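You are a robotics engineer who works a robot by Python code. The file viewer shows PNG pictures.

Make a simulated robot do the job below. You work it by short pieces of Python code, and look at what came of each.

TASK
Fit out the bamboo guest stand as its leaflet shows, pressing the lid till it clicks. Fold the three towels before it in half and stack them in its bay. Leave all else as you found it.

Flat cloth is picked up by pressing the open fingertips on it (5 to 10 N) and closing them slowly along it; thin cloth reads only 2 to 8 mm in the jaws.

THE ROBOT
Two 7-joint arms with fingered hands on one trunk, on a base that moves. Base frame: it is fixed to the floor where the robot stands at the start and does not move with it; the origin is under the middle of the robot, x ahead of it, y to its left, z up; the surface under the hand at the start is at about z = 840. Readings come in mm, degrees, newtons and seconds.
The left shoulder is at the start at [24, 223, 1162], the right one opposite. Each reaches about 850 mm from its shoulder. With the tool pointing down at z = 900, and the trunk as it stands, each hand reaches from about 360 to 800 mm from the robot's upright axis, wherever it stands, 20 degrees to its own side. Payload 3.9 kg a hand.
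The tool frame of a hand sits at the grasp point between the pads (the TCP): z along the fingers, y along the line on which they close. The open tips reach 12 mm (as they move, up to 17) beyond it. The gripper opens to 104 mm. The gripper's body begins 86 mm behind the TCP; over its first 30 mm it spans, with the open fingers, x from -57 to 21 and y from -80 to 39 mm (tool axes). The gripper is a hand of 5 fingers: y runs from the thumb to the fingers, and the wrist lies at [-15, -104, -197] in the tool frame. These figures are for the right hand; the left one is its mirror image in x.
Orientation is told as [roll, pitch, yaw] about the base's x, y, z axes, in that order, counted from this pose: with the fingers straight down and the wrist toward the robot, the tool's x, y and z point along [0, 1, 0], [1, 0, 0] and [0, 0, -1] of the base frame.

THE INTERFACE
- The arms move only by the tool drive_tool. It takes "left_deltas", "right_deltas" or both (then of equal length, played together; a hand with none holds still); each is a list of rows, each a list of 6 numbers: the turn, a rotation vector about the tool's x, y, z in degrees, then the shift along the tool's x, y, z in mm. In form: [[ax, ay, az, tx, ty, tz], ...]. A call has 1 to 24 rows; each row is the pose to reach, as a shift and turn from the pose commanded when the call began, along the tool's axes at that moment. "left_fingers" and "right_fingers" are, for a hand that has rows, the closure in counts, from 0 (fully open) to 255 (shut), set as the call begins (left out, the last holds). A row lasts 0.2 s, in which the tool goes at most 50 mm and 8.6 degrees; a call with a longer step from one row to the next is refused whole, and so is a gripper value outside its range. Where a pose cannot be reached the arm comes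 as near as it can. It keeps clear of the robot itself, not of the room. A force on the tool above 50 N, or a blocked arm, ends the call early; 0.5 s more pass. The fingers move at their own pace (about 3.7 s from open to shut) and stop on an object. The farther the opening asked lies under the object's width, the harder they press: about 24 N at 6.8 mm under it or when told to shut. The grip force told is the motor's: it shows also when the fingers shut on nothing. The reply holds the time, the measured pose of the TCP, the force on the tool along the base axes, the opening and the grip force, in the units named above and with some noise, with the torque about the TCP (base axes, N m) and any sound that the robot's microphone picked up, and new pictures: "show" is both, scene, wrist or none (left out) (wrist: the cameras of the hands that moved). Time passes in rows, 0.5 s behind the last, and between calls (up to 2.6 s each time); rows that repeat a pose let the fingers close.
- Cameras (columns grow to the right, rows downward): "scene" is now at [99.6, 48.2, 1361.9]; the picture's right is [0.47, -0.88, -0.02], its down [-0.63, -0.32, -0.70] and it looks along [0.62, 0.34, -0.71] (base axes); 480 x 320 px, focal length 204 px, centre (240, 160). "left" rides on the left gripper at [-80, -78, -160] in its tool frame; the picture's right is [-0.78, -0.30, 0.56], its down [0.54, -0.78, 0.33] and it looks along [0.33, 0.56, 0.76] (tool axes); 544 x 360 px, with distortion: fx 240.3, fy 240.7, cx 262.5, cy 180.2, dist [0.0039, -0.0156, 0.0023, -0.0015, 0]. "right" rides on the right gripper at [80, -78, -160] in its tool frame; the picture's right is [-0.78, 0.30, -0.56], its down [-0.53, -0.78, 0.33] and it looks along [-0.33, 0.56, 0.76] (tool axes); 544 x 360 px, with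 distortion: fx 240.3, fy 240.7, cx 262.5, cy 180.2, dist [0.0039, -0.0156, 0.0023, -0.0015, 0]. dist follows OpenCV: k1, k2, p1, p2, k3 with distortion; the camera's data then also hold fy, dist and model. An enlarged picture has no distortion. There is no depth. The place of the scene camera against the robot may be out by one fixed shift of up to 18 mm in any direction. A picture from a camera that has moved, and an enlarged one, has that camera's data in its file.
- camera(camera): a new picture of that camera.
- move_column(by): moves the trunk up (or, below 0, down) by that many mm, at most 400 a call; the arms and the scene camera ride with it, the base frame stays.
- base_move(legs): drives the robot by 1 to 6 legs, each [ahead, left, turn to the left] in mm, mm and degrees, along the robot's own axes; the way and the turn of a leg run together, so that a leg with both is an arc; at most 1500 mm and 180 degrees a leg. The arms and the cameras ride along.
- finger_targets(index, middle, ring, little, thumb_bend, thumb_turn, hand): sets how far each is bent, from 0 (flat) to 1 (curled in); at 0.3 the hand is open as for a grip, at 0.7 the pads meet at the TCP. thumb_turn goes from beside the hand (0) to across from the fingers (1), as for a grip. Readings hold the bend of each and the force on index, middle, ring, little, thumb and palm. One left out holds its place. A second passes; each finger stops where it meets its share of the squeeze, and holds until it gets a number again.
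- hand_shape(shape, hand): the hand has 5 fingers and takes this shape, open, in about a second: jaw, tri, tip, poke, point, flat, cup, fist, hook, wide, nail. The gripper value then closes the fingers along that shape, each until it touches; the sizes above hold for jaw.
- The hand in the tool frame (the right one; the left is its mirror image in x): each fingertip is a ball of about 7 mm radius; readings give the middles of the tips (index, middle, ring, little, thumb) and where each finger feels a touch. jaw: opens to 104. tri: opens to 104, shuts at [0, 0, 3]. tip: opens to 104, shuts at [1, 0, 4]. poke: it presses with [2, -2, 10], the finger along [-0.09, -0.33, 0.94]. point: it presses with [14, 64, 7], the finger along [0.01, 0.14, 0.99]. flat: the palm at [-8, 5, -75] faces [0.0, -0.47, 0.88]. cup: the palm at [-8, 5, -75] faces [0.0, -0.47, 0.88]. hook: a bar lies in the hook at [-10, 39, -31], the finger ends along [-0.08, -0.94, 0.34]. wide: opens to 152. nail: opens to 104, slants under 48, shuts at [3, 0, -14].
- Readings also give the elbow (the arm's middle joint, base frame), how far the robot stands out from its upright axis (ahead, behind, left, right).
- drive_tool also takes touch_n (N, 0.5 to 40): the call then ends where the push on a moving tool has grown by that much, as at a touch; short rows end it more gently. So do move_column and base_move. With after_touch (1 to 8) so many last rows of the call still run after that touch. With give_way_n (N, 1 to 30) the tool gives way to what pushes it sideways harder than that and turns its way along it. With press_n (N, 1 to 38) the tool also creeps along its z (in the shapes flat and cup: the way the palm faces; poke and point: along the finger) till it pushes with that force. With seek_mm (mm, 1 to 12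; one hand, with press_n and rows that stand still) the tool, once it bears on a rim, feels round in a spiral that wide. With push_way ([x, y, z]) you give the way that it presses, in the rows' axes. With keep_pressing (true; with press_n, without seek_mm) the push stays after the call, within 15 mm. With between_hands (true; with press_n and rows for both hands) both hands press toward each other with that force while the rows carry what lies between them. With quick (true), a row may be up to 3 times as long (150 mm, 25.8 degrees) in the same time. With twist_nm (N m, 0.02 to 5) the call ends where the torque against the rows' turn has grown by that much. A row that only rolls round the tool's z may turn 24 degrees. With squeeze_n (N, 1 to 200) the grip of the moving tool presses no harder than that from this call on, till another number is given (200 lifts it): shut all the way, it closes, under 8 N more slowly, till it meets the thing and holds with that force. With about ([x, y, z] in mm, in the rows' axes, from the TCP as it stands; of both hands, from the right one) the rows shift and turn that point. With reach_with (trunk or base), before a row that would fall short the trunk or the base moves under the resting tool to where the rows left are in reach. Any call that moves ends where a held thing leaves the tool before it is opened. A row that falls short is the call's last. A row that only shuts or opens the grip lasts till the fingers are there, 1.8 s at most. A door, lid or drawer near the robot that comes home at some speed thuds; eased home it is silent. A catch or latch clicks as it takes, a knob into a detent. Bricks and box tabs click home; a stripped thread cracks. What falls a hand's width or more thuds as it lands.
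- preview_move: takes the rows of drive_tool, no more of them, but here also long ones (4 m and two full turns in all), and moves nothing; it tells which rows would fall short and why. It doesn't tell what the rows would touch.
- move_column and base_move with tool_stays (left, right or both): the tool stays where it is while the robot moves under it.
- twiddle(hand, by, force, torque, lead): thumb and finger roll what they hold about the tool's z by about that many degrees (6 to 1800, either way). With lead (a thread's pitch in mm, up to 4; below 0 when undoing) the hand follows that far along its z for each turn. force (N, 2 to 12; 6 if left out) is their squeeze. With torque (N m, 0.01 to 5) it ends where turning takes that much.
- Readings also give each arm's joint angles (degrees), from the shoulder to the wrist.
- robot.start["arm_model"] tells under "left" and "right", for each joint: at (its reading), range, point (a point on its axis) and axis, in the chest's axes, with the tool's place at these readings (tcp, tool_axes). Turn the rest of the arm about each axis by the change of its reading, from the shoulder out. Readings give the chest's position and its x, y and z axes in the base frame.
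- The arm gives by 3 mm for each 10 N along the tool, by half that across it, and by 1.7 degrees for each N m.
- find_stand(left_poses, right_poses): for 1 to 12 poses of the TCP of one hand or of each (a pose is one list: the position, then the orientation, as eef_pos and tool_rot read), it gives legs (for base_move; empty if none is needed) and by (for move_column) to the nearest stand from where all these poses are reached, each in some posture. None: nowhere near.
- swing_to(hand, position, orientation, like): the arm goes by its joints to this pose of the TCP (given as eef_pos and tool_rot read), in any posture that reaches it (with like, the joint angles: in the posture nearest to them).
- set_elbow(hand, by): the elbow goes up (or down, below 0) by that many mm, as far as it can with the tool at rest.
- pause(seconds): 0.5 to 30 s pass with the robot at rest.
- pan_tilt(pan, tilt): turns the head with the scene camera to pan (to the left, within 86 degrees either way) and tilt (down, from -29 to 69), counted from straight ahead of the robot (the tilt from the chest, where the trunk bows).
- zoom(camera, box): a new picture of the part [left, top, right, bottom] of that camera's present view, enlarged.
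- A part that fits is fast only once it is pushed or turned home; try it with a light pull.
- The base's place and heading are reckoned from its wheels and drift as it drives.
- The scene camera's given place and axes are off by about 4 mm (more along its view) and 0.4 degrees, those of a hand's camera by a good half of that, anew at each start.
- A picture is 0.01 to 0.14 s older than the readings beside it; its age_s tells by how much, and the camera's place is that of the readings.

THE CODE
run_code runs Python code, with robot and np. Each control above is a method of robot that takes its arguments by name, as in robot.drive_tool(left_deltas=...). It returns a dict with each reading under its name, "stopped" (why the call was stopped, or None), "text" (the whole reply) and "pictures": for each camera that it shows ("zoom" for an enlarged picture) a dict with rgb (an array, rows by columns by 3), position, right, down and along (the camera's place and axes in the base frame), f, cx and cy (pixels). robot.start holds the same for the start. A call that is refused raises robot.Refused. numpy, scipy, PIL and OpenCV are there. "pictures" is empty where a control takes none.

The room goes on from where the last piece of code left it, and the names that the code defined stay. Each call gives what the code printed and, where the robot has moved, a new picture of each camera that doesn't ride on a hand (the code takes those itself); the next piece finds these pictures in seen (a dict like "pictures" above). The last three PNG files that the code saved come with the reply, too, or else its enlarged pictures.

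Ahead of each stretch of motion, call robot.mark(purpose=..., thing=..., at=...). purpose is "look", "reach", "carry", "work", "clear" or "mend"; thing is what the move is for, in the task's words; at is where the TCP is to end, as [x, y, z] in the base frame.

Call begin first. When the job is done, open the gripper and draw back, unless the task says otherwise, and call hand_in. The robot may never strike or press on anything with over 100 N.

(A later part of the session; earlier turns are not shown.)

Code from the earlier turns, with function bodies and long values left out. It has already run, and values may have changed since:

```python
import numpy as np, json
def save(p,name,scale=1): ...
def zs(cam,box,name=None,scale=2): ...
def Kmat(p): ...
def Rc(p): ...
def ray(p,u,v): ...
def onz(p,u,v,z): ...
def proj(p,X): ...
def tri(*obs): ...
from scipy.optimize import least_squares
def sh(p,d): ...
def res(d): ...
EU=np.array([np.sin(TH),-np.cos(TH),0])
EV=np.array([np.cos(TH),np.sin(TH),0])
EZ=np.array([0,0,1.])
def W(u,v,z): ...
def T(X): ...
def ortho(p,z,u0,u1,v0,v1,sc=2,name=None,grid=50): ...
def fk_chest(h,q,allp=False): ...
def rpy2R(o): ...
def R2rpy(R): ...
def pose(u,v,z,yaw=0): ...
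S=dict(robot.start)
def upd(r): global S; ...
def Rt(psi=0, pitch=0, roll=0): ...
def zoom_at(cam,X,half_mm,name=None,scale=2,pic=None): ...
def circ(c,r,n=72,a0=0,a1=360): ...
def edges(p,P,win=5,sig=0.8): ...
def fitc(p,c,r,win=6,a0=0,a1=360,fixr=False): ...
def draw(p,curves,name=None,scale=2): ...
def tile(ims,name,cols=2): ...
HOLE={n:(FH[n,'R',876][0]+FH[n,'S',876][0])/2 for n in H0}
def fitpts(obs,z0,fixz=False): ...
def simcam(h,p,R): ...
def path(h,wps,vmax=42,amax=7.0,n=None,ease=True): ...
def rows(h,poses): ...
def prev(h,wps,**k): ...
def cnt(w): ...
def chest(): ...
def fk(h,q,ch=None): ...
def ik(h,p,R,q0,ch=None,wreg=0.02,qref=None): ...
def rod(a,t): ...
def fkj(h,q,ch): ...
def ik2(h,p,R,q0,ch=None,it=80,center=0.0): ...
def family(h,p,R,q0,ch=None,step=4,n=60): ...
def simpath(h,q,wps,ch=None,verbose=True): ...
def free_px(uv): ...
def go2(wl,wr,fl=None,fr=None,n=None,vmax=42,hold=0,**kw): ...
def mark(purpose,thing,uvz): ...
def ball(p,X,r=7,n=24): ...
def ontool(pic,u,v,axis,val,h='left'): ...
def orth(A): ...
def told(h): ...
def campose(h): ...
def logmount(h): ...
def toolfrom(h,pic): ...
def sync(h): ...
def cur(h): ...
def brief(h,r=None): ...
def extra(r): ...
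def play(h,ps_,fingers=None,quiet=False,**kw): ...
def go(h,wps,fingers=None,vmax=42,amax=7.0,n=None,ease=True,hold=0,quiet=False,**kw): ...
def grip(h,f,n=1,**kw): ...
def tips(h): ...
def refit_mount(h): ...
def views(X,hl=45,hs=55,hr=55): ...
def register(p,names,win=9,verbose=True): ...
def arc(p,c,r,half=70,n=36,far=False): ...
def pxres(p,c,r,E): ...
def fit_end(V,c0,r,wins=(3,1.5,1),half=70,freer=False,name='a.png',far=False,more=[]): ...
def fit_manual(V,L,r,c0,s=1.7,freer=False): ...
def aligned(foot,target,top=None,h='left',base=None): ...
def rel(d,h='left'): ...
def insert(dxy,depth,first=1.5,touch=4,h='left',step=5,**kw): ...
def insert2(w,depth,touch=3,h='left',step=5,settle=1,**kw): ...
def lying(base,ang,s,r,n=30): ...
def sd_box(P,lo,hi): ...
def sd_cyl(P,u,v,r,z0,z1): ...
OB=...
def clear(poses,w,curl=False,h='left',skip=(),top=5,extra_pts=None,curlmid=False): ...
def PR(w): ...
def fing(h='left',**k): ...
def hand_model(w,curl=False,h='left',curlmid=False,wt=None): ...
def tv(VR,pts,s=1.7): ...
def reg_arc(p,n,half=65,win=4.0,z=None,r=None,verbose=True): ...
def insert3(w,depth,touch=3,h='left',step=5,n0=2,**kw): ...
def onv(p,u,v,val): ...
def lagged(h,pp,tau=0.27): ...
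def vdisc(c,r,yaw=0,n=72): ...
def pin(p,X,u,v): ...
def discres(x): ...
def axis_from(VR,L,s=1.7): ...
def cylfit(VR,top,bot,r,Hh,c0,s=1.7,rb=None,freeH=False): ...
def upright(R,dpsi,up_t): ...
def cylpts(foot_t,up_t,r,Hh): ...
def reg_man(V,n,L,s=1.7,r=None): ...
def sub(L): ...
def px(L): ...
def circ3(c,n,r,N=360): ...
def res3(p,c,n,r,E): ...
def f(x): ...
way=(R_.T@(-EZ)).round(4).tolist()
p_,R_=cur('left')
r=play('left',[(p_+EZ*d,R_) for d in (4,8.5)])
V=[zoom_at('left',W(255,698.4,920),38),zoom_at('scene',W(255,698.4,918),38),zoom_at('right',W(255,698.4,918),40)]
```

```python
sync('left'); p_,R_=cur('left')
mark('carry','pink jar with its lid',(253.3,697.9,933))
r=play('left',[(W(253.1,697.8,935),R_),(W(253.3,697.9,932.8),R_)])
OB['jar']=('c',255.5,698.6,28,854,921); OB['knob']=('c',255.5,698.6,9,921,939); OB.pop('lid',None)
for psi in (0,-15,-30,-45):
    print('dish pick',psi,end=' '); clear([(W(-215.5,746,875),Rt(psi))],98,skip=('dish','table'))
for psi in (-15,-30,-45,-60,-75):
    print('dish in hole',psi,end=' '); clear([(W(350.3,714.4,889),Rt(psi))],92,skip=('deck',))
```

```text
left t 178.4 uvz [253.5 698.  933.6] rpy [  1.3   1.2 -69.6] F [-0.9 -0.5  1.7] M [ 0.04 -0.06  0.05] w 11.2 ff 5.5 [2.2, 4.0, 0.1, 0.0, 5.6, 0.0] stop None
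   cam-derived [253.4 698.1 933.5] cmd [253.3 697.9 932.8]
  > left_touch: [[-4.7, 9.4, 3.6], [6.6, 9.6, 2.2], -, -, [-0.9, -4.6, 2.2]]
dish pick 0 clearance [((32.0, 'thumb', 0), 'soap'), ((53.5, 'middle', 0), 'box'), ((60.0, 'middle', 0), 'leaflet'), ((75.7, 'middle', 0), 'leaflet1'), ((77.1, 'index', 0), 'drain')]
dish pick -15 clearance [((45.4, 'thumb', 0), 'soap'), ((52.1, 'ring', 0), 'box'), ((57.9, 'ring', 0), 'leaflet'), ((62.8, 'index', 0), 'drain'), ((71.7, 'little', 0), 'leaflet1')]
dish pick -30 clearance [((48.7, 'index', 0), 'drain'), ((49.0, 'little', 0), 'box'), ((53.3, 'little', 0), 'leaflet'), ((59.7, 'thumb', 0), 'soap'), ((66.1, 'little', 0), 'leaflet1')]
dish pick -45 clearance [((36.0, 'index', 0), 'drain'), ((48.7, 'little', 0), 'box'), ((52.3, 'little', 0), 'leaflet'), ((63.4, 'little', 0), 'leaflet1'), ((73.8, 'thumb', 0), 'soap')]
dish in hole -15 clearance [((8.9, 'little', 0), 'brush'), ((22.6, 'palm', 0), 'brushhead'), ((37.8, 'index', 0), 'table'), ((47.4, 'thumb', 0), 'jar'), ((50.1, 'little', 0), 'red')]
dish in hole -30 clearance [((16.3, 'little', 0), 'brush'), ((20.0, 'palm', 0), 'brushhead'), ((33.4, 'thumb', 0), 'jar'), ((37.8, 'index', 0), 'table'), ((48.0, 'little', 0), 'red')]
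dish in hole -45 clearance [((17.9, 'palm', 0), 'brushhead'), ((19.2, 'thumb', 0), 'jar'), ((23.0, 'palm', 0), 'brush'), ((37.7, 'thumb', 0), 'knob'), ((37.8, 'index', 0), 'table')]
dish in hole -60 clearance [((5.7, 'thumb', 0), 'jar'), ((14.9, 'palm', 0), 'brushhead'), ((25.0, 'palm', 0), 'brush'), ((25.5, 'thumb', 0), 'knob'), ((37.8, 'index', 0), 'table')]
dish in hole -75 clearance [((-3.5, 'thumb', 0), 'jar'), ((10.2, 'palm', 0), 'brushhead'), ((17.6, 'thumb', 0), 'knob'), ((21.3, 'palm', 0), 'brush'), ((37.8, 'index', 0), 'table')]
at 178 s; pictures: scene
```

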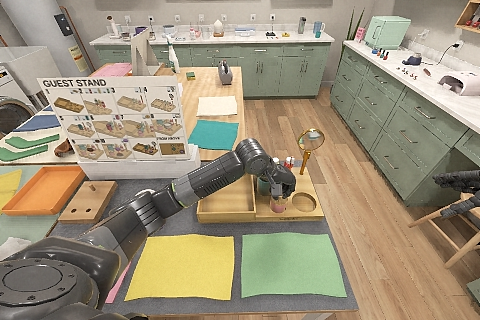

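```python
sync('left'); p_,R_=cur('left')
wps=[((253,697,960),None),((248,685,985),Rt(-68)),((195,650,998),Rt(-60)),((50,655,995),Rt(-45)),((-140,715,975),Rt(-24)),((-213,742,935),Rt(-15))]
pp=[(p_,R_),(p_+EZ*1,R_),(p_+EZ*4,R_)]+path('left',wps,vmax=38); print(len(pp))
L=lagged('left',pp)
clear(L[:25],40,skip=('jar','knob')); clear(L[25:45],62); clear(L[45:],104)
simpath('left',np.array(S['left_joint angles']),[(w[0],w[1] if w[1] is not None else R_) for w in wps]+[((-213,744,875),Rt(-15))])
```

```text
19
clearance [((17.0, 'little', 0), 'tumbler'), ((17.8, 'little', 20), 'brushhead'), ((25.8, 'little', 0), 'brush'), ((45.6, 'index', 5), 'deck'), ((50.3, 'thumb', 6), 'wallR')]
clearance [((15.4, 'little', 0), 'brushhead'), ((20.9, 'middle', 0), 'knob'), ((24.6, 'index', 0), 'jar'), ((25.7, 'little', 0), 'brush'), ((30.3, 'little', 0), 'tumbler')]
clearance [((49.5, 'middle', 70), 'dish'), ((55.4, 'ring', 0), 'tumbler'), ((56.0, 'little', 70), 'box'), ((56.3, 'little', 70), 'leaflet'), ((58.4, 'index', 0), 'knob')]
    (253, 697, 960) [ 40.  33. -39. 102.  49. -75.   1.] err 0.0 elbow [-111.  566. 1062.]
    (248, 685, 985) [ 40.  34. -37. 106.  50. -78.   6.] err 0.0 elbow [-118.  567. 1065.]
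    (195, 650, 998) [ 33.  42. -33. 122.  47. -82.  18.] err 0.0 elbow [-170.  549. 1066.]
    (50, 655, 995) [  2.  69.  -8. 133.  53. -67.  30.] err 0.0 elbow [-314.  484. 1148.]
    (-140, 715, 975) [-40.  57.  42. 120.  60. -63.  12.] err 0.0 elbow [-352.  369. 1130.]
    (-213, 742, 935) [-40.  54.  42. 107.  59. -57.   8.] err 0.0 elbow [-349.  357. 1119.]
    (-213, 744, 875) [-36.  52.  32. 101.  55. -49.   6.] err 0.0 elbow [-340.  358. 1102.]
at 178 s; pictures: none, as the robot has not moved
```

```python
mark('reach','white dish',(-213,742,935))
r=play('left',pp,fingers=cnt(100))
print(S['left_joint angles'],T(np.array(S['left_elbow'])))
zl=zoom_at('left',W(-215.5,746,865),62); zsx=zoom_at('scene',W(-215.5,746,865),62)
cur_=[circ((-215.5,746,877),41.3,60)]
zj=zoom_at('scene',W(255,698,900),50); zr=zoom_at('right',W(255,698,900),50)
tile([draw(zl,cur_,scale=1.7),draw(zsx,cur_,scale=1.7),draw(zr,[],scale=1.7),draw(zj,[],scale=1.7)],'a.png')
```

```text
left t 184.2 uvz [-214.4  741.6  932.2] rpy [ -0.2  -0.2 -15.1] F [ 0.3 -0.3 -0.3] M [ 0.05 -0.04  0.04] w 94.6 ff 0.0 [0.0, 0.1, 0.0, 0.0, 0.0, 0.0] stop None
   cam-derived [-214.4  741.6  932. ] cmd [-213.  742.  935.]
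[-37.1, 52.3, 41.1, 107.5, 57.6, -59.1, 6.4] [-346.2  355.3 1107. ]
at 184 s; pictures: scene, a.png
```

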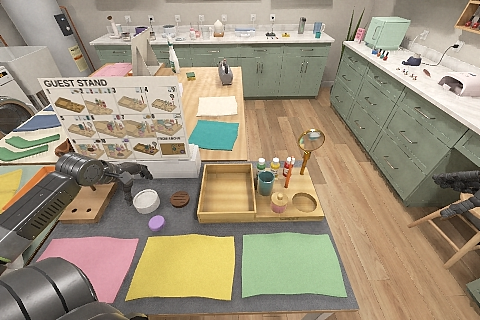

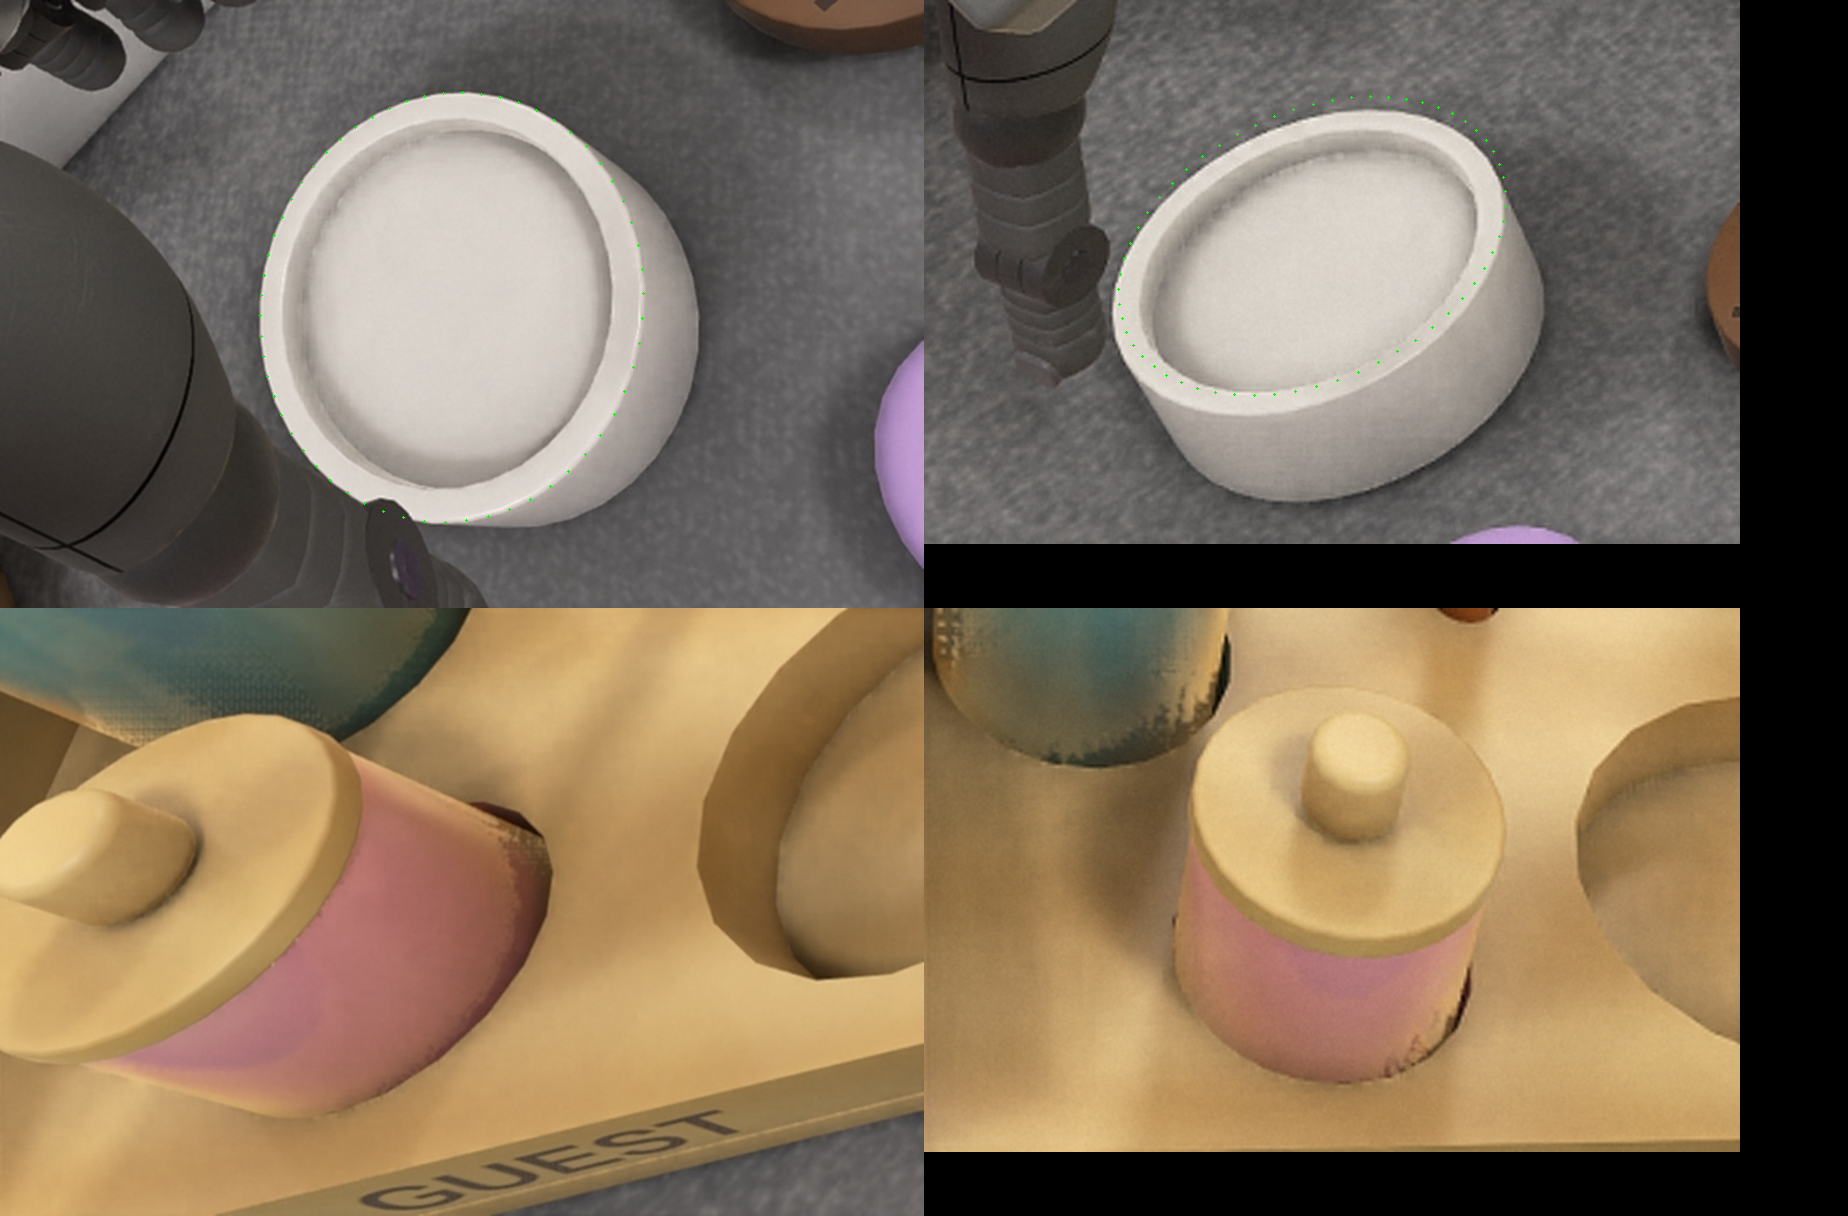

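```python
for z in (872,875,878): print(z,fitc(zl,(-215.5,746+(877-z)*0.4,z),41.3,win=5))
Q=np.array([T(onz(zl,u/1.7,v/1.7,840))[:2] for u,v in [(660,210),(690,262),(699,320),(692,385),(665,445),(625,492),(570,522),(530,527)]])
f_=least_squares(lambda x:np.linalg.norm(Q-x[:2],axis=1)-41.3,[-215,746]); print('foot',f_.x,f_.fun.round(1))
Q=np.array([T(onz(zsx,(u-924)/1.7,v/1.7,840))[:2] for u,v in [(1195,465),(1240,493),(1305,502),(1380,487),(1450,452),(1505,402),(1537,350),(1544,295)]])
f_=least_squares(lambda x:np.linalg.norm(Q-x[:2],axis=1)-41.3,[-215,746]); print('foot scene',f_.x,f_.fun.round(1))
for z in (872,875,878): print(z,'scene',fitc(zsx,(-215.5-(877-z)*0.7,742+(877-z)*0.8,z),41.3,win=6,a0=10,a1=190))
print('inner',fitc(zl,(-215.5,746,877),35.5,win=4))
```

```text
872 (array([-216.9,  748.4,  872. ]), np.float64(42.36232238899164), 0.06650495628899833)
875 (array([-216.1,  746.9,  875. ]), np.float64(41.800901300407226), 0.08562718934097902)
878 (array([-215.3,  745.5,  878. ]), np.float64(41.21963327268601), 0.08002318793402807)
foot [-216.1  746.5] [ 0.1  0.4 -0.1 -0.3 -0.3  0.1  0.4 -0. ]
foot scene [-215.8  743.1] [ 0.2  0.1  0.1 -0.2 -0.1 -0.1  0.3  0.1]
872 scene (array([-217.6,  745.4,  872. ]), np.float64(41.844634817429196), 0.018495646053825254)
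875 scene (array([-216. ,  743.2,  875. ]), np.float64(41.635407150021734), 0.022074227402249846)
878 scene (array([-214.3,  740.9,  878. ]), np.float64(41.42999681058189), 0.02899285332260959)
inner (array([-215.5,  746. ,  877. ]), np.float64(35.678095339397075), 0.0929590000064131)
at 184 s; pictures: none, as the robot has not moved
```

```python
Rg=Rt(-15); c=W(-216,745.8,872.5); tcp=T(c-Rg@np.array([2.5,1.5,0])); print(tcp)
mark('reach','white dish',tcp)
sync('left')
r=go('left',[((tcp[0],tcp[1],900),Rg),(tcp,Rg)],fingers=cnt(94),n=5)
print(S['left_fingertips'])
zl=zoom_at('left',W(-216,746,865),66); zsx=zoom_at('scene',W(-216,746,865),66)
tp=tips('left'); print([(T(t).round(1),round(float(np.linalg.norm(T(t)[:2]-[-216,745.8])-48.5),1)) for t in tp])
cur_=[circ((-216,746,875.5),41.5,60)]
tile([draw(zl,cur_,scale=1.7),draw(zsx,cur_,scale=1.7)],'a.png')
```

```text
[-214.   743.7  872.5]
left t 186.3 uvz [-212.5  743.8  872.5] rpy [  0.1   0.1 -15.1] F [ 0.1 -0.   0.2] M [0.01 0.01 0.02] w 94.6 ff 0.0 [0.0, 0.0, 0.0, 0.1, 0.1, 0.0] stop None
   cam-derived [-212.5  743.7  872.4] cmd [-214.   743.7  872.5]
[[-5.8, 53.8, 3.4], [11.5, 54.0, 3.9], [27.5, 55.3, -0.1], [43.3, 53.3, -16.9], [0.2, -54.4, 3.4]]
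[(array([-192.9,  794.1,  869. ]), 5.1), (array([-209.5,  798.9,  868.5]), 4.9), (array([-224.6,  804.3,  872.5]), 10.6), (array([-240.4,  806.5,  889.3]), 16.9), (array([-226.9,  691.3,  869.1]), 7.1)]
at 186 s; pictures: scene, a.png
```

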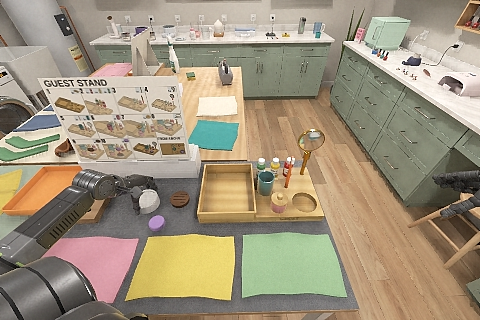

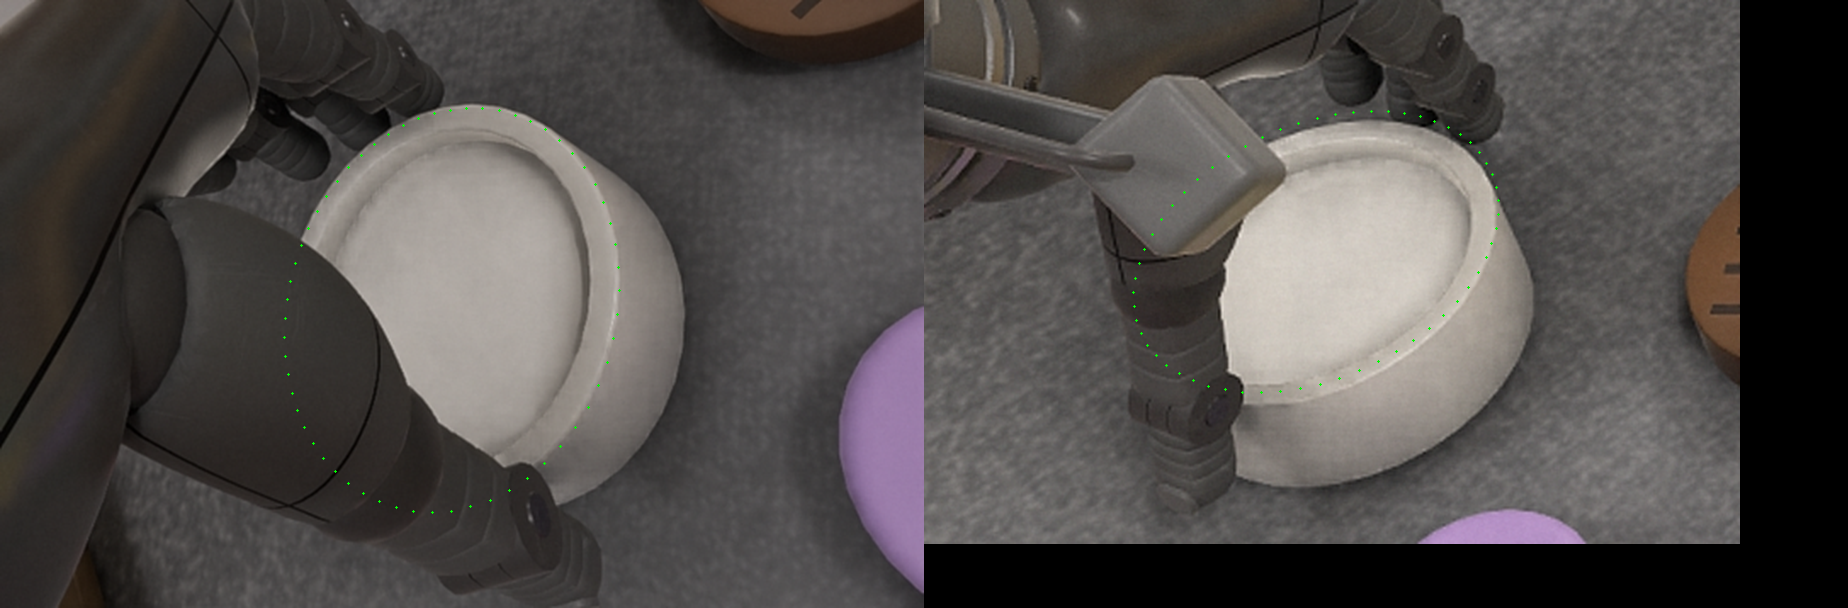

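```python
r=fing(index=.6,middle=.6,thumb_bend=.6)
zl=zoom_at('left',W(-216,746,865),66); zsx=zoom_at('scene',W(-216,746,865),66)
tp=tips('left'); print([(T(t).round(1)) for t in tp])
tile([draw(zl,cur_,scale=1.7),draw(zsx,cur_,scale=1.7)],'a.png')
print(fitc(zl,(-216,746.5,875.5),41.6,win=6,a0=-80,a1=100,fixr=True))
```

```text
left t 187.5 uvz [-212.5  743.9  872.6] rpy [  0.1   0.1 -15.2] F [ 0.2 -0.3  0.1] M [ 0.03 -0.02  0.01] w 76.3 ff 10.7 [5.0, 5.4, 0.0, 0.0, 10.9, 0.1] stop None
  > left_mean force: [0.0, -0.09, 0.28]
  > left_touch: [[-6.0, 42.1, -0.2], [12.0, 42.0, 4.7], -, -, [-3.0, -39.0, 4.2]]
  > right_mean force: [-0.26, 0.12, 1.12]
   bend [0.38, 0.39, 0.34, 0.35, 0.36, 0.97] tips [[-7.2, 46.0, 6.5], [12.8, 46.4, 3.8], [27.5, 55.3, -0.1], [43.3, 53.3, -16.9], [-4.6, -44.4, 4.8]]
[array([-193.6,  786.4,  866. ]), array([-212.8,  792. ,  868.8]), array([-224.6,  804.4,  872.7]), array([-240.4,  806.6,  889.5]), array([-219.7,  699.8,  867.8])]
(array([-215.2,  747.2,  875.5]), 41.6, 0.08094103675125908)
at 188 s; pictures: scene, a.png
```

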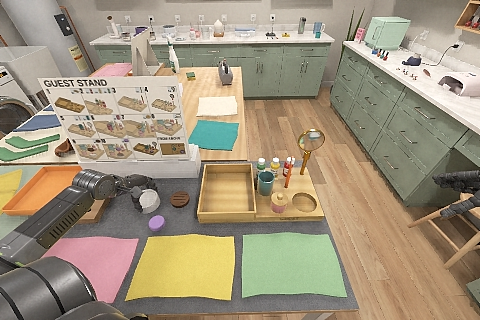

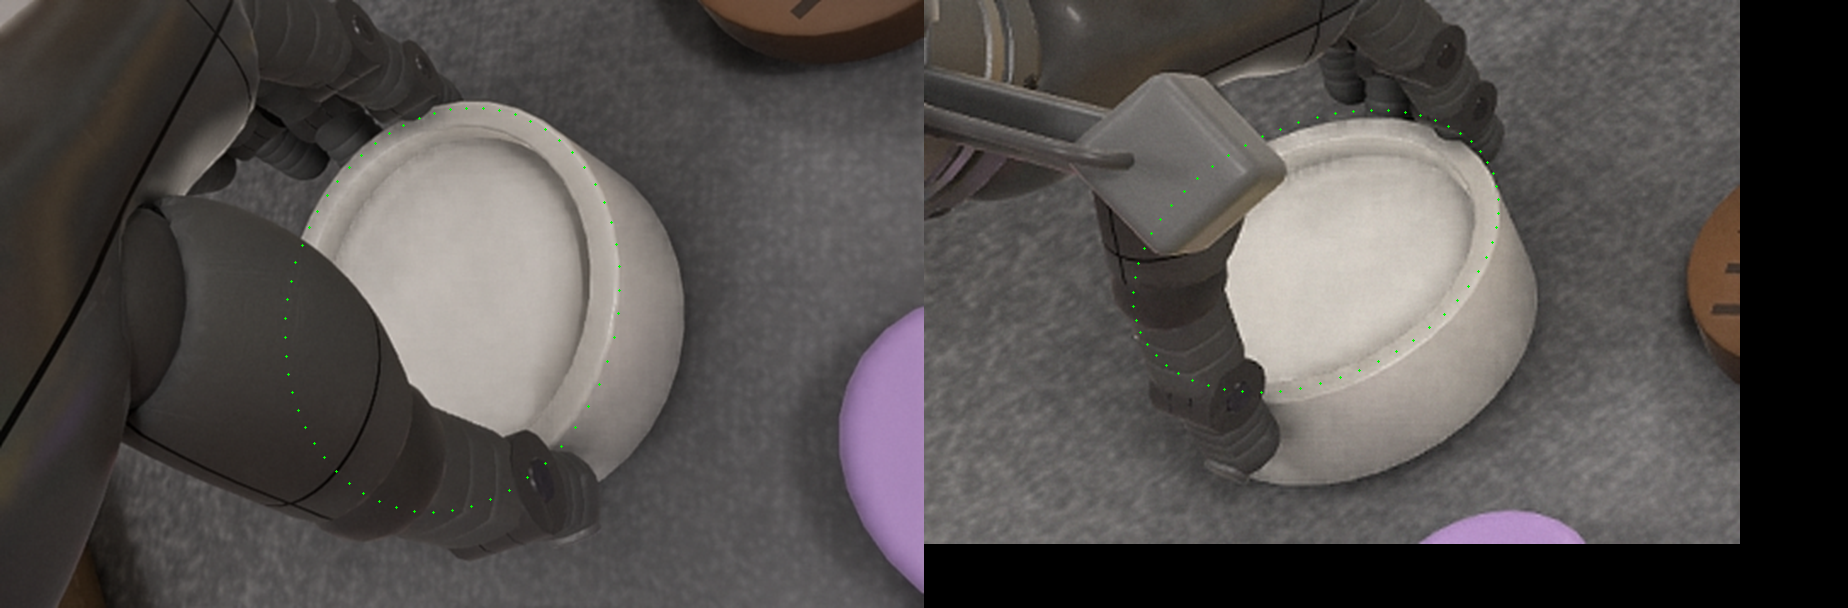

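```python
sync('left'); p_,R_=cur('left'); off=R_.T@(W(-215.5,746.8,840)-p_); print(off)
Rd=Rt(-33); td=T(W(350.3,714.4,892)-Rd@off); print(td)
ex=np.array([[off[0]+36*np.cos(a),off[1]+36*np.sin(a),z,5.6] for a in np.linspace(0,6.28,24) for z in (3,27)])
wps=[((-212,743,915),None),((-190,730,965),Rt(-17)),((-50,675,992),Rt(-28)),((120,630,995),Rt(-36)),((290,622,985),Rt(-36)),((350,670,960),Rt(-34)),(td,Rd)]
pp=path('left',wps,vmax=38); print(len(pp))
L=lagged('left',pp)
clear(L[12:],84,skip=('dish','deck'),extra_pts=ex,top=7)
simpath('left',np.array(S['left_joint angles']),[(np.round(w[0]),w[1] if w[1] is not None else R_) for w in wps])
prev('left',wps,vmax=38)
```

```text
[ 3.6  2.1 32.6]
[352.2 710.7 924.6]
21
clearance [((13.7, 'palm', 112), 'brushhead'), ((16.0, 'held', 89), 'jar'), ((21.9, 'little', 112), 'brush'), ((25.3, 'held', 81), 'knob'), ((34.2, 'held', 0), 'table'), ((37.8, 'held', 0), 'soap'), ((44.8, 'held', 0), 'drain')]
    [-212  743  915] [-36.  52.  38. 105.  56. -57.   6.] err 0.0 elbow [-342.  356. 1103.]
    [-190  730  965] [-38.  53.  44. 114.  58. -64.   9.] err 0.0 elbow [-348.  357. 1114.]
    [-50 675 992] [-30.  62.  28. 133.  51. -69.  29.] err 0.0 elbow [-346.  405. 1132.]
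    [120 630 995] [ 21.  50. -27. 136.  35. -90.  44.] err 0.0 elbow [-228.  516. 1070.]
    [290 622 985] [ 39.  20. -47. 115.  19. -98.  46.] err 0.0 elbow [ -48.  546. 1035.]
    [350 670 960] [ 44.  13. -48.  96.  16. -89.  44.] err 0.0 elbow [   0.  549. 1046.]
    [352. 711. 925.] [ 45.  13. -48.  86.  16. -80.  42.] err 0.0 elbow [   0.  550. 1047.]
21 every row is in reach
left fingertips at the last pose, as now bent (base frame): [[841.0, 26.0, 920.0], [842.0, 47.0, 922.0], [851.0, 62.0, 926.0], [851.0, 77.0, 942.0], [750.0, 36.0, 921.0]]
at 188 s; pictures: scene
```

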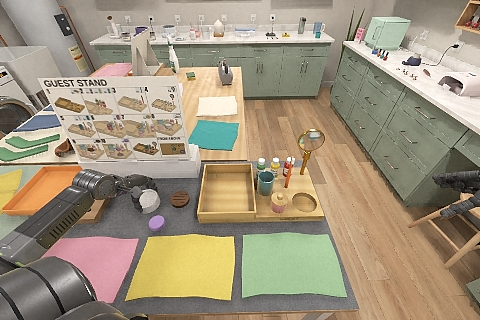

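```python
wps=[((-212,743,915),None),((-190,730,965),Rt(-17)),((-50,675,992),Rt(-28)),((120,630,995),Rt(-36)),((300,618,990),Rt(-36)),((358,668,962),Rt(-33)),(td,Rd)]
pp=path('left',wps,vmax=36); print(len(pp))
clear(lagged('left',pp)[12:],84,skip=('dish','deck'),extra_pts=ex,top=5)
mark('carry','white dish',td)
r=play('left',pp)
print(S['left_fingertips'],S['left_joint angles'])
V=views((350.3,714.4,890),66,66,66)
cv=[circ(HOLE['dish'],42.6,48)]
tile([draw(p,cv,scale=1.7) for p in V],'a.png')
```

```text
22
clearance [((13.9, 'palm', 117), 'brushhead'), ((22.1, 'little', 117), 'brush'), ((23.2, 'held', 98), 'jar'), ((33.2, 'held', 0), 'table'), ((34.9, 'held', 84), 'knob')]
left t 193.0 uvz [352.3 713.  926.2] rpy [ -0.2   0.  -32.8] F [ 0.1  0.  -1.7] M [0.01 0.02 0.01] w 76.3 ff 10.4 [5.2, 5.0, 0.1, 0.0, 10.5, 0.0] stop None
   cam-derived [352.3 713.  926.1] cmd [352.2 710.7 924.6]
  > left_touch: [[-5.9, 42.6, 0.3], [12.3, 41.9, 5.4], -, -, [-3.0, -37.8, 3.7]]
[[-8.5, 47.6, 6.5], [12.8, 46.4, 3.8], [28.0, 54.1, 0.8], [43.3, 53.3, -16.9], [-4.6, -44.4, 4.8]] [45.1, 13.7, -48.5, 86.1, 17.0, -79.6, 42.7]
at 193 s; pictures: scene, a.png
```

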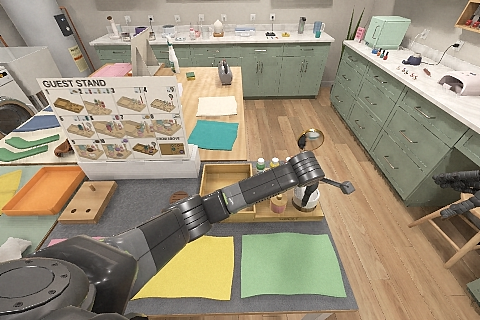

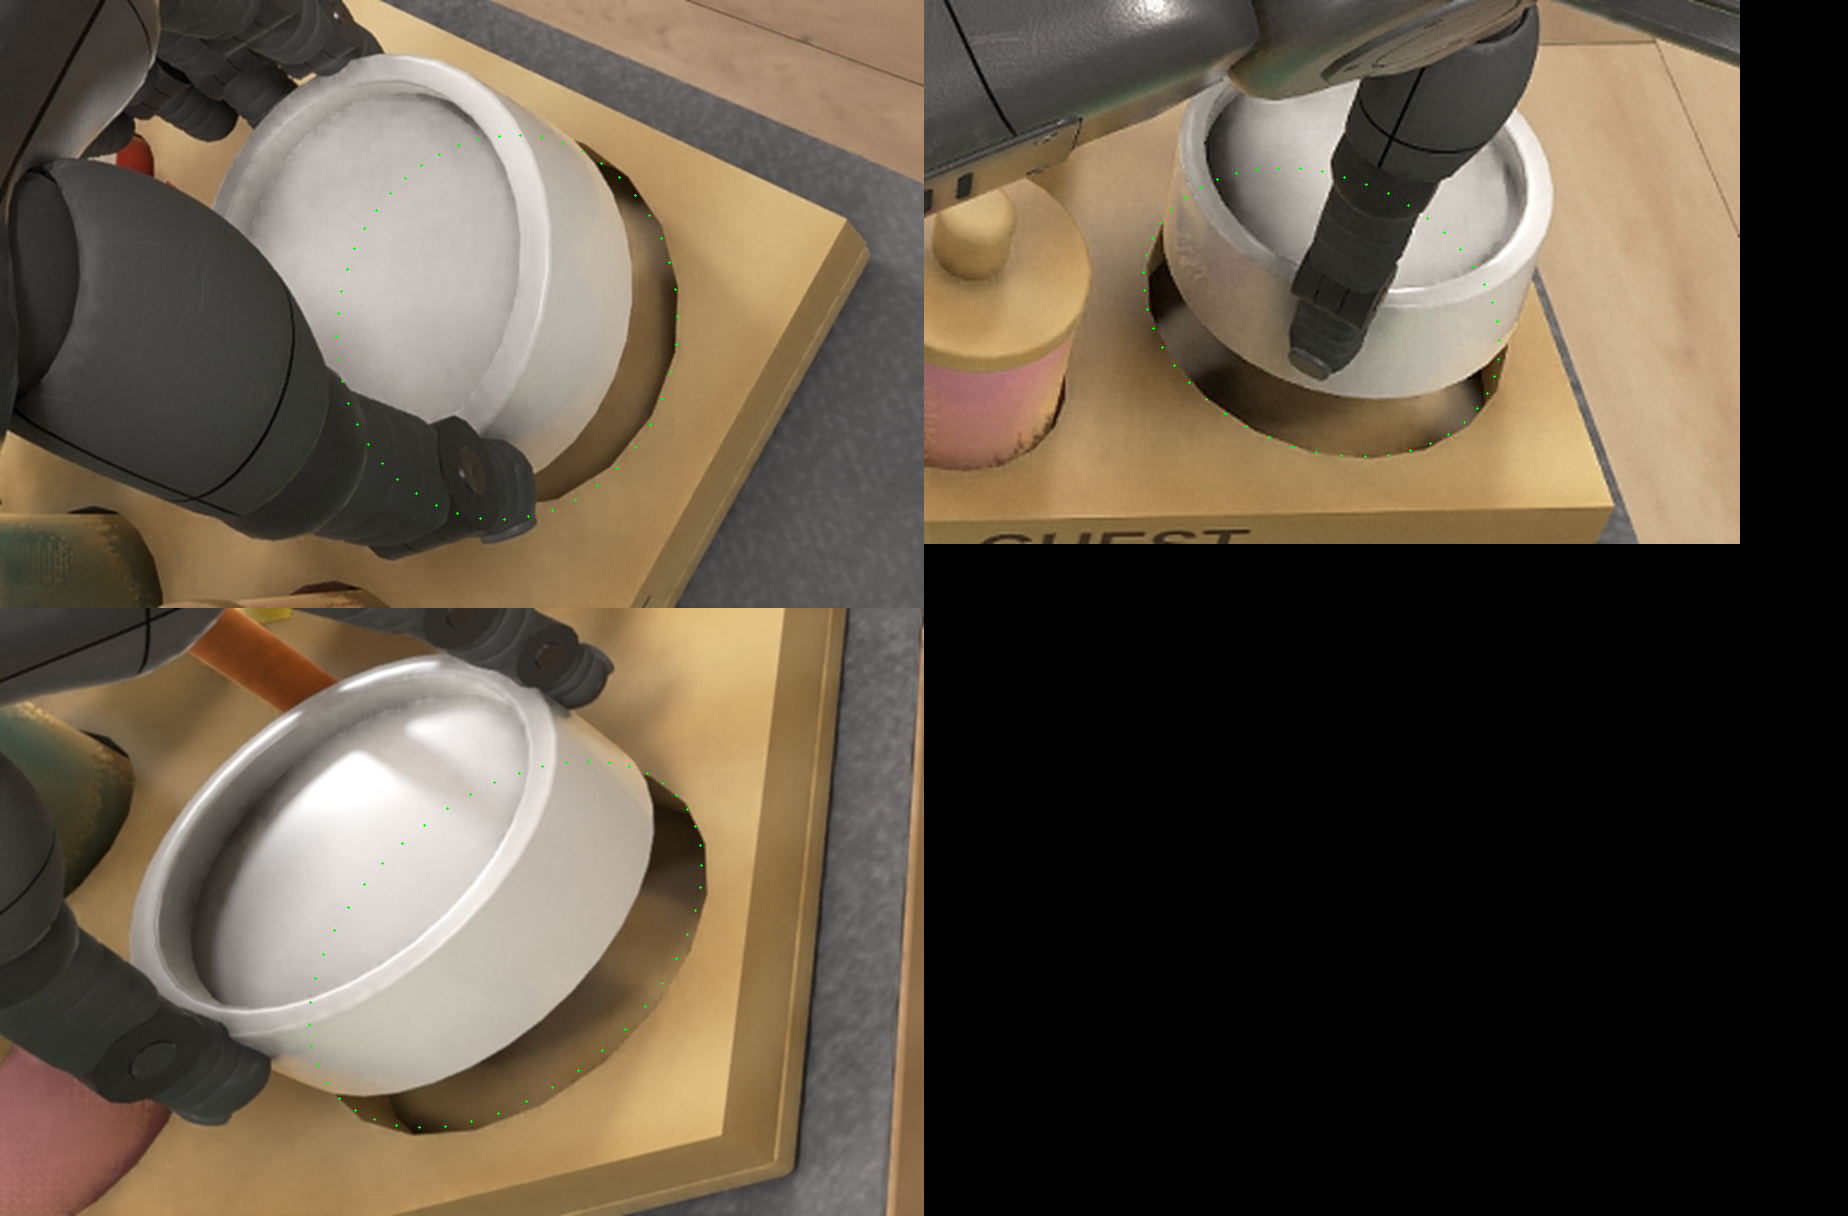

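```python
LH=[[(583,143),(615,167),(645,203),(666,248),(678,295),(676,340),(665,385),(645,428),(612,468),(575,490),(552,500)],
[(1162,222),(1148,260),(1148,310),(1165,360),(1205,403),(1255,432),(1310,452),(1368,458),(1420,450),(1465,428),(1497,392),(1508,348)],
[(648,773),(686,800),(704,845),(706,897),(693,950),(660,1007),(610,1058),(548,1102),(480,1130),(415,1135),(362,1120),(337,1096)]]
VR0=reg_man(V,'dish',LH)
VR=[reg_arc(p,'dish',half=85,win=1.5) for p in VR0]
DB=px([[(590,158),(612,200),(628,255),(632,310),(620,370),(595,422),(562,455)],
[(1166,255),(1190,305),(1240,352),(1300,383),(1375,398),(1440,390),(1490,363),(1515,325)],
[(648,780),(654,820),(645,870),(620,920),(580,975),(525,1030),(460,1070),(390,1094),(340,1094)]])
DT=px([[(217,205),(245,140),(295,90),(350,60),(410,55),(465,75),(548,215),(548,290),(530,360)],
[(1180,130),(1195,95),(1545,160),(1553,205),(1540,250),(1490,292),(1420,307)],
[(130,940),(150,875),(200,800),(280,720),(360,675),(430,657),(490,668),(555,735),(545,810),(490,895),(400,985),(310,1028)]])
def fitcyl2(VR,DB,DT,x0,loss='soft_l1'):
    def f(x):
        c=W(*x[:3]); n=EZ+x[3]*EU+x[4]*EV; n=n/np.linalg.norm(n)
        return np.concatenate([res3(p,c,n,x[6],E) for p,E in zip(VR,DB)]+[res3(p,c+n*x[5],n,x[6],E) for p,E in zip(VR,DT)])
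    s_=least_squares(f,x0,loss=loss,f_scale=.3); x=s_.x; print(np.array2string(x,precision=2),np.degrees(x[3:5]).round(1),'res',np.median(np.abs(s_.fun)).round(2),np.abs(s_.fun).max().round(2))
    c=W(*x[:3]); n=EZ+x[3]*EU+x[4]*EV; n/=np.linalg.norm(n); return x,c,n
x,c,n=fitcyl2(VR,DB,DT,[350,716,893,0,0,35.5,41.5])
def near_arc(p,c,n,r,half=70,far=False,N=40):
    P=circ3(c,n,r,361)[:-1]; d=p['position']-c; d-=n*(d@n); d/=np.linalg.norm(d); d=-d if far else d
    a=np.cross(n,d); t=np.radians(np.linspace(-half,half,N)); return c+r*(np.cos(t)[:,None]*d+np.sin(t)[:,None]*a)
for it in range(2):
    DB2=[edges(p,near_arc(p,c,n,x[6],70),3)[:,:2] for p in VR]; DT2=[edges(p,near_arc(p,c+n*x[5],n,x[6],90,True),3)[:,:2] for p in VR]
    x,c,n=fitcyl2(VR,DB2,DT2,x,'cauchy')
tile([draw(p,[circ3(c,n,x[6],60),circ3(c+n*x[5],n,x[6],60),circ(HOLE['dish'],42.6,60)],scale=1.7) for p in VR],'a.png')
```

```text
reg [1.5 0.8] 0.4
   reg [ 0.3 -0.8] 1.43
   reg [ 2.  -2.1] 0.72
    reg dish [0.1 0.1] 0.16
    reg dish [0.8 0.6] 0.15
    reg dish [-0.4  0.2] 0.14
[350.56 715.21 896.88  -0.06   0.04  32.07  41.9 ] [-3.2  2.1] res 0.31 1.97
[350.47 715.26 895.75  -0.04   0.05  33.7   41.77] [-2.5  2.6] res 0.17 1.49
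[350.35 715.41 895.93  -0.04   0.04  33.32  41.89] [-2.2  2.4] res 0.17 1.12
at 193 s; pictures: a.png
```

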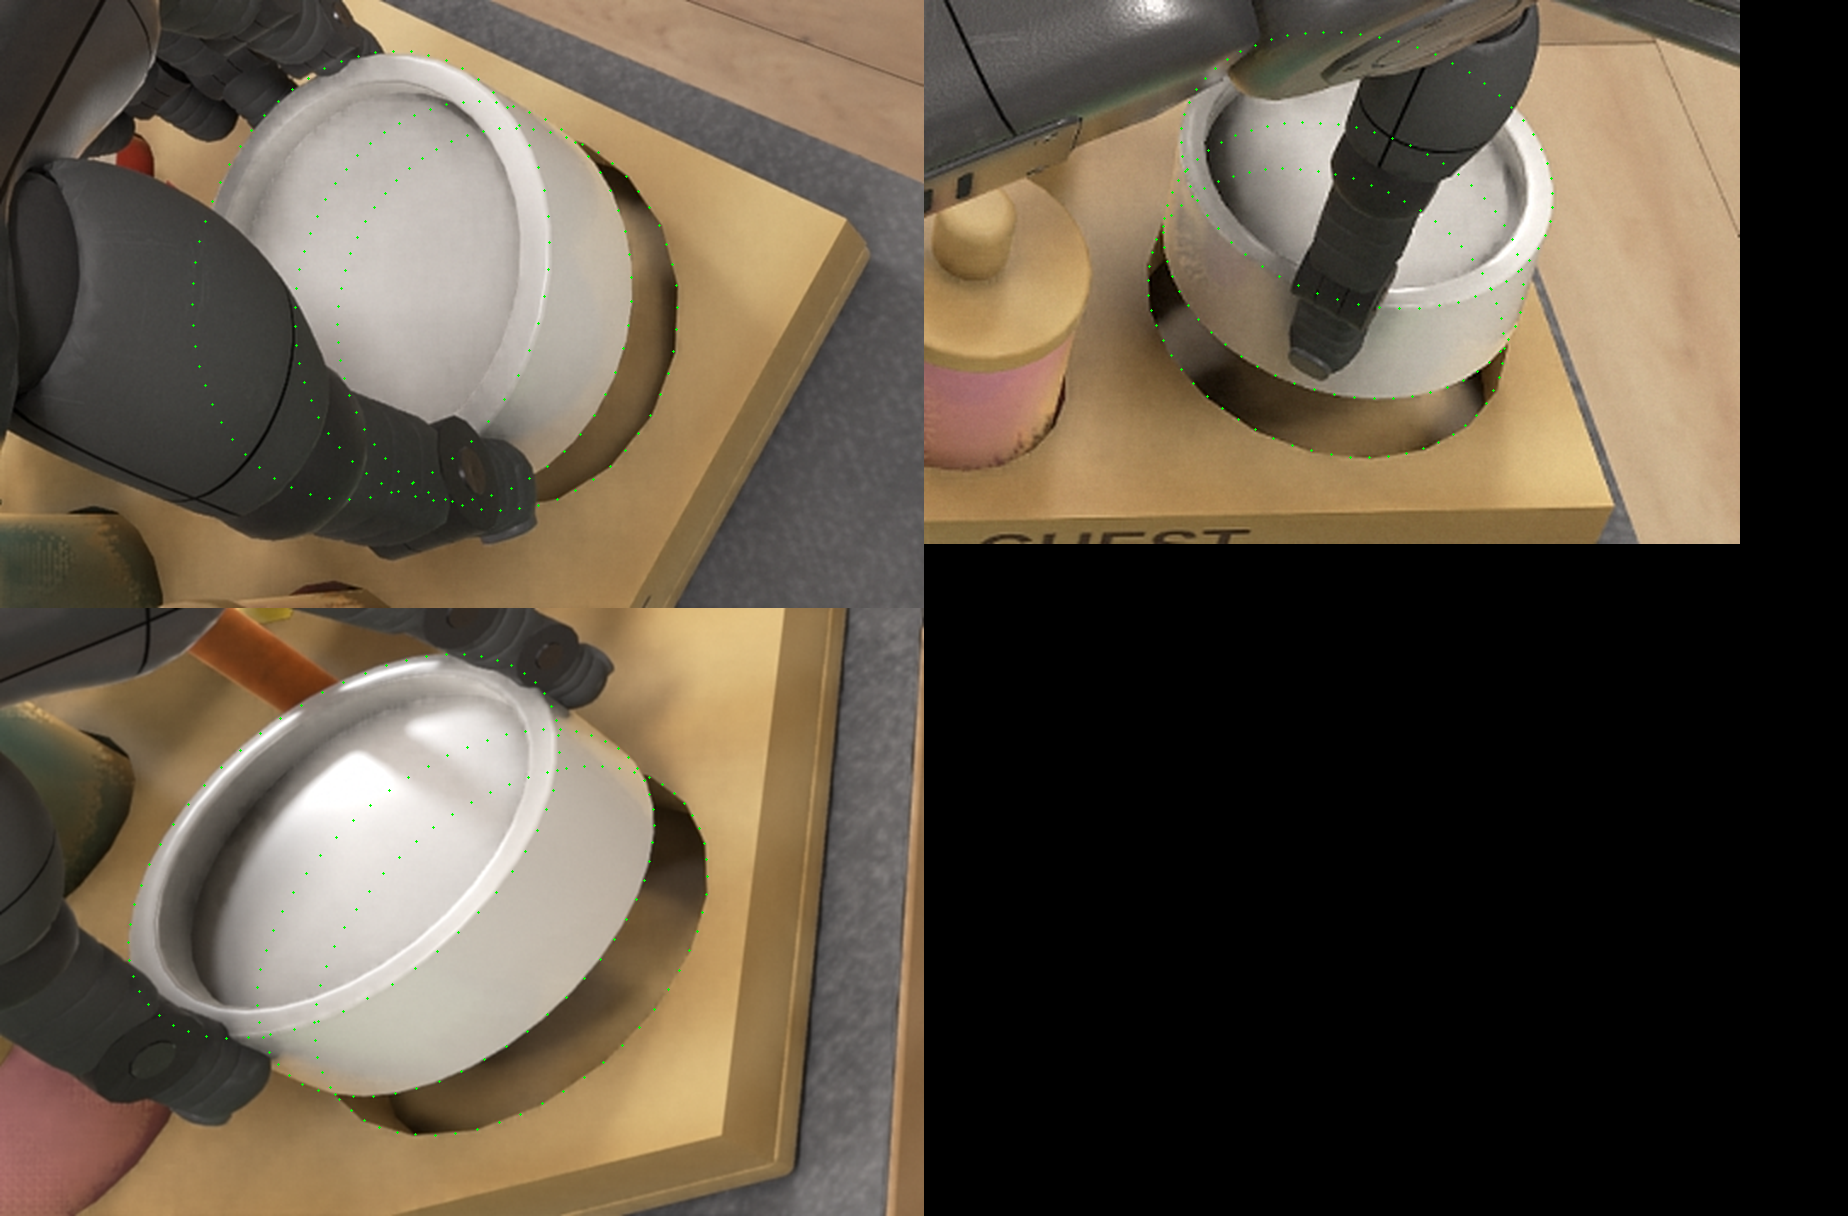

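```python
sync('left')
w=aligned(x[:3],(350.3,714.4,882),T(c+n*30)); print(w[0])
mark('carry','white dish',w[0]-np.array([0,0,28]))
r=insert3(w,30,touch=4.5,step=5,n0=2)
print(S['left_fingertips'])
V=views((350.3,714.4,880),66,66,66)
tile([draw(p,cv,scale=1.7) for p in V],'a.png')
```

```text
[353.4 710.7 912. ]
left t 195.7 uvz [353.4 711.4 887.5] rpy [  2.7  -0.3 -32.8] F [ 0.4 -0.1 -1.2] M [0.04 0.04 0.03] w 76.6 ff 10.6 [4.8, 5.1, 0.0, 0.1, 10.7, 0.0] stop stopped in row 9 (left hand): the force on the tool changed by as much as was asked; the commanded pose now lies on the row's line, as far along as the tool got
   cam-derived [353.5 711.4 887.5] cmd [353.5 711.4 887.5]
  > left_touch: [[-6.1, 43.1, 1.0], [12.2, 41.9, 4.8], -, -, [-3.4, -39.2, 5.5]]
  > stopped in row 9 (left hand): the force on the tool changed by as much as was asked; the commanded pose now lies on the row's line, as far along as the tool got
[[-7.9, 47.4, 5.4], [12.8, 46.4, 3.8], [28.0, 54.1, 0.8], [43.3, 53.3, -16.9], [-4.6, -44.4, 4.8]]
at 196 s; pictures: scene, a.png
```

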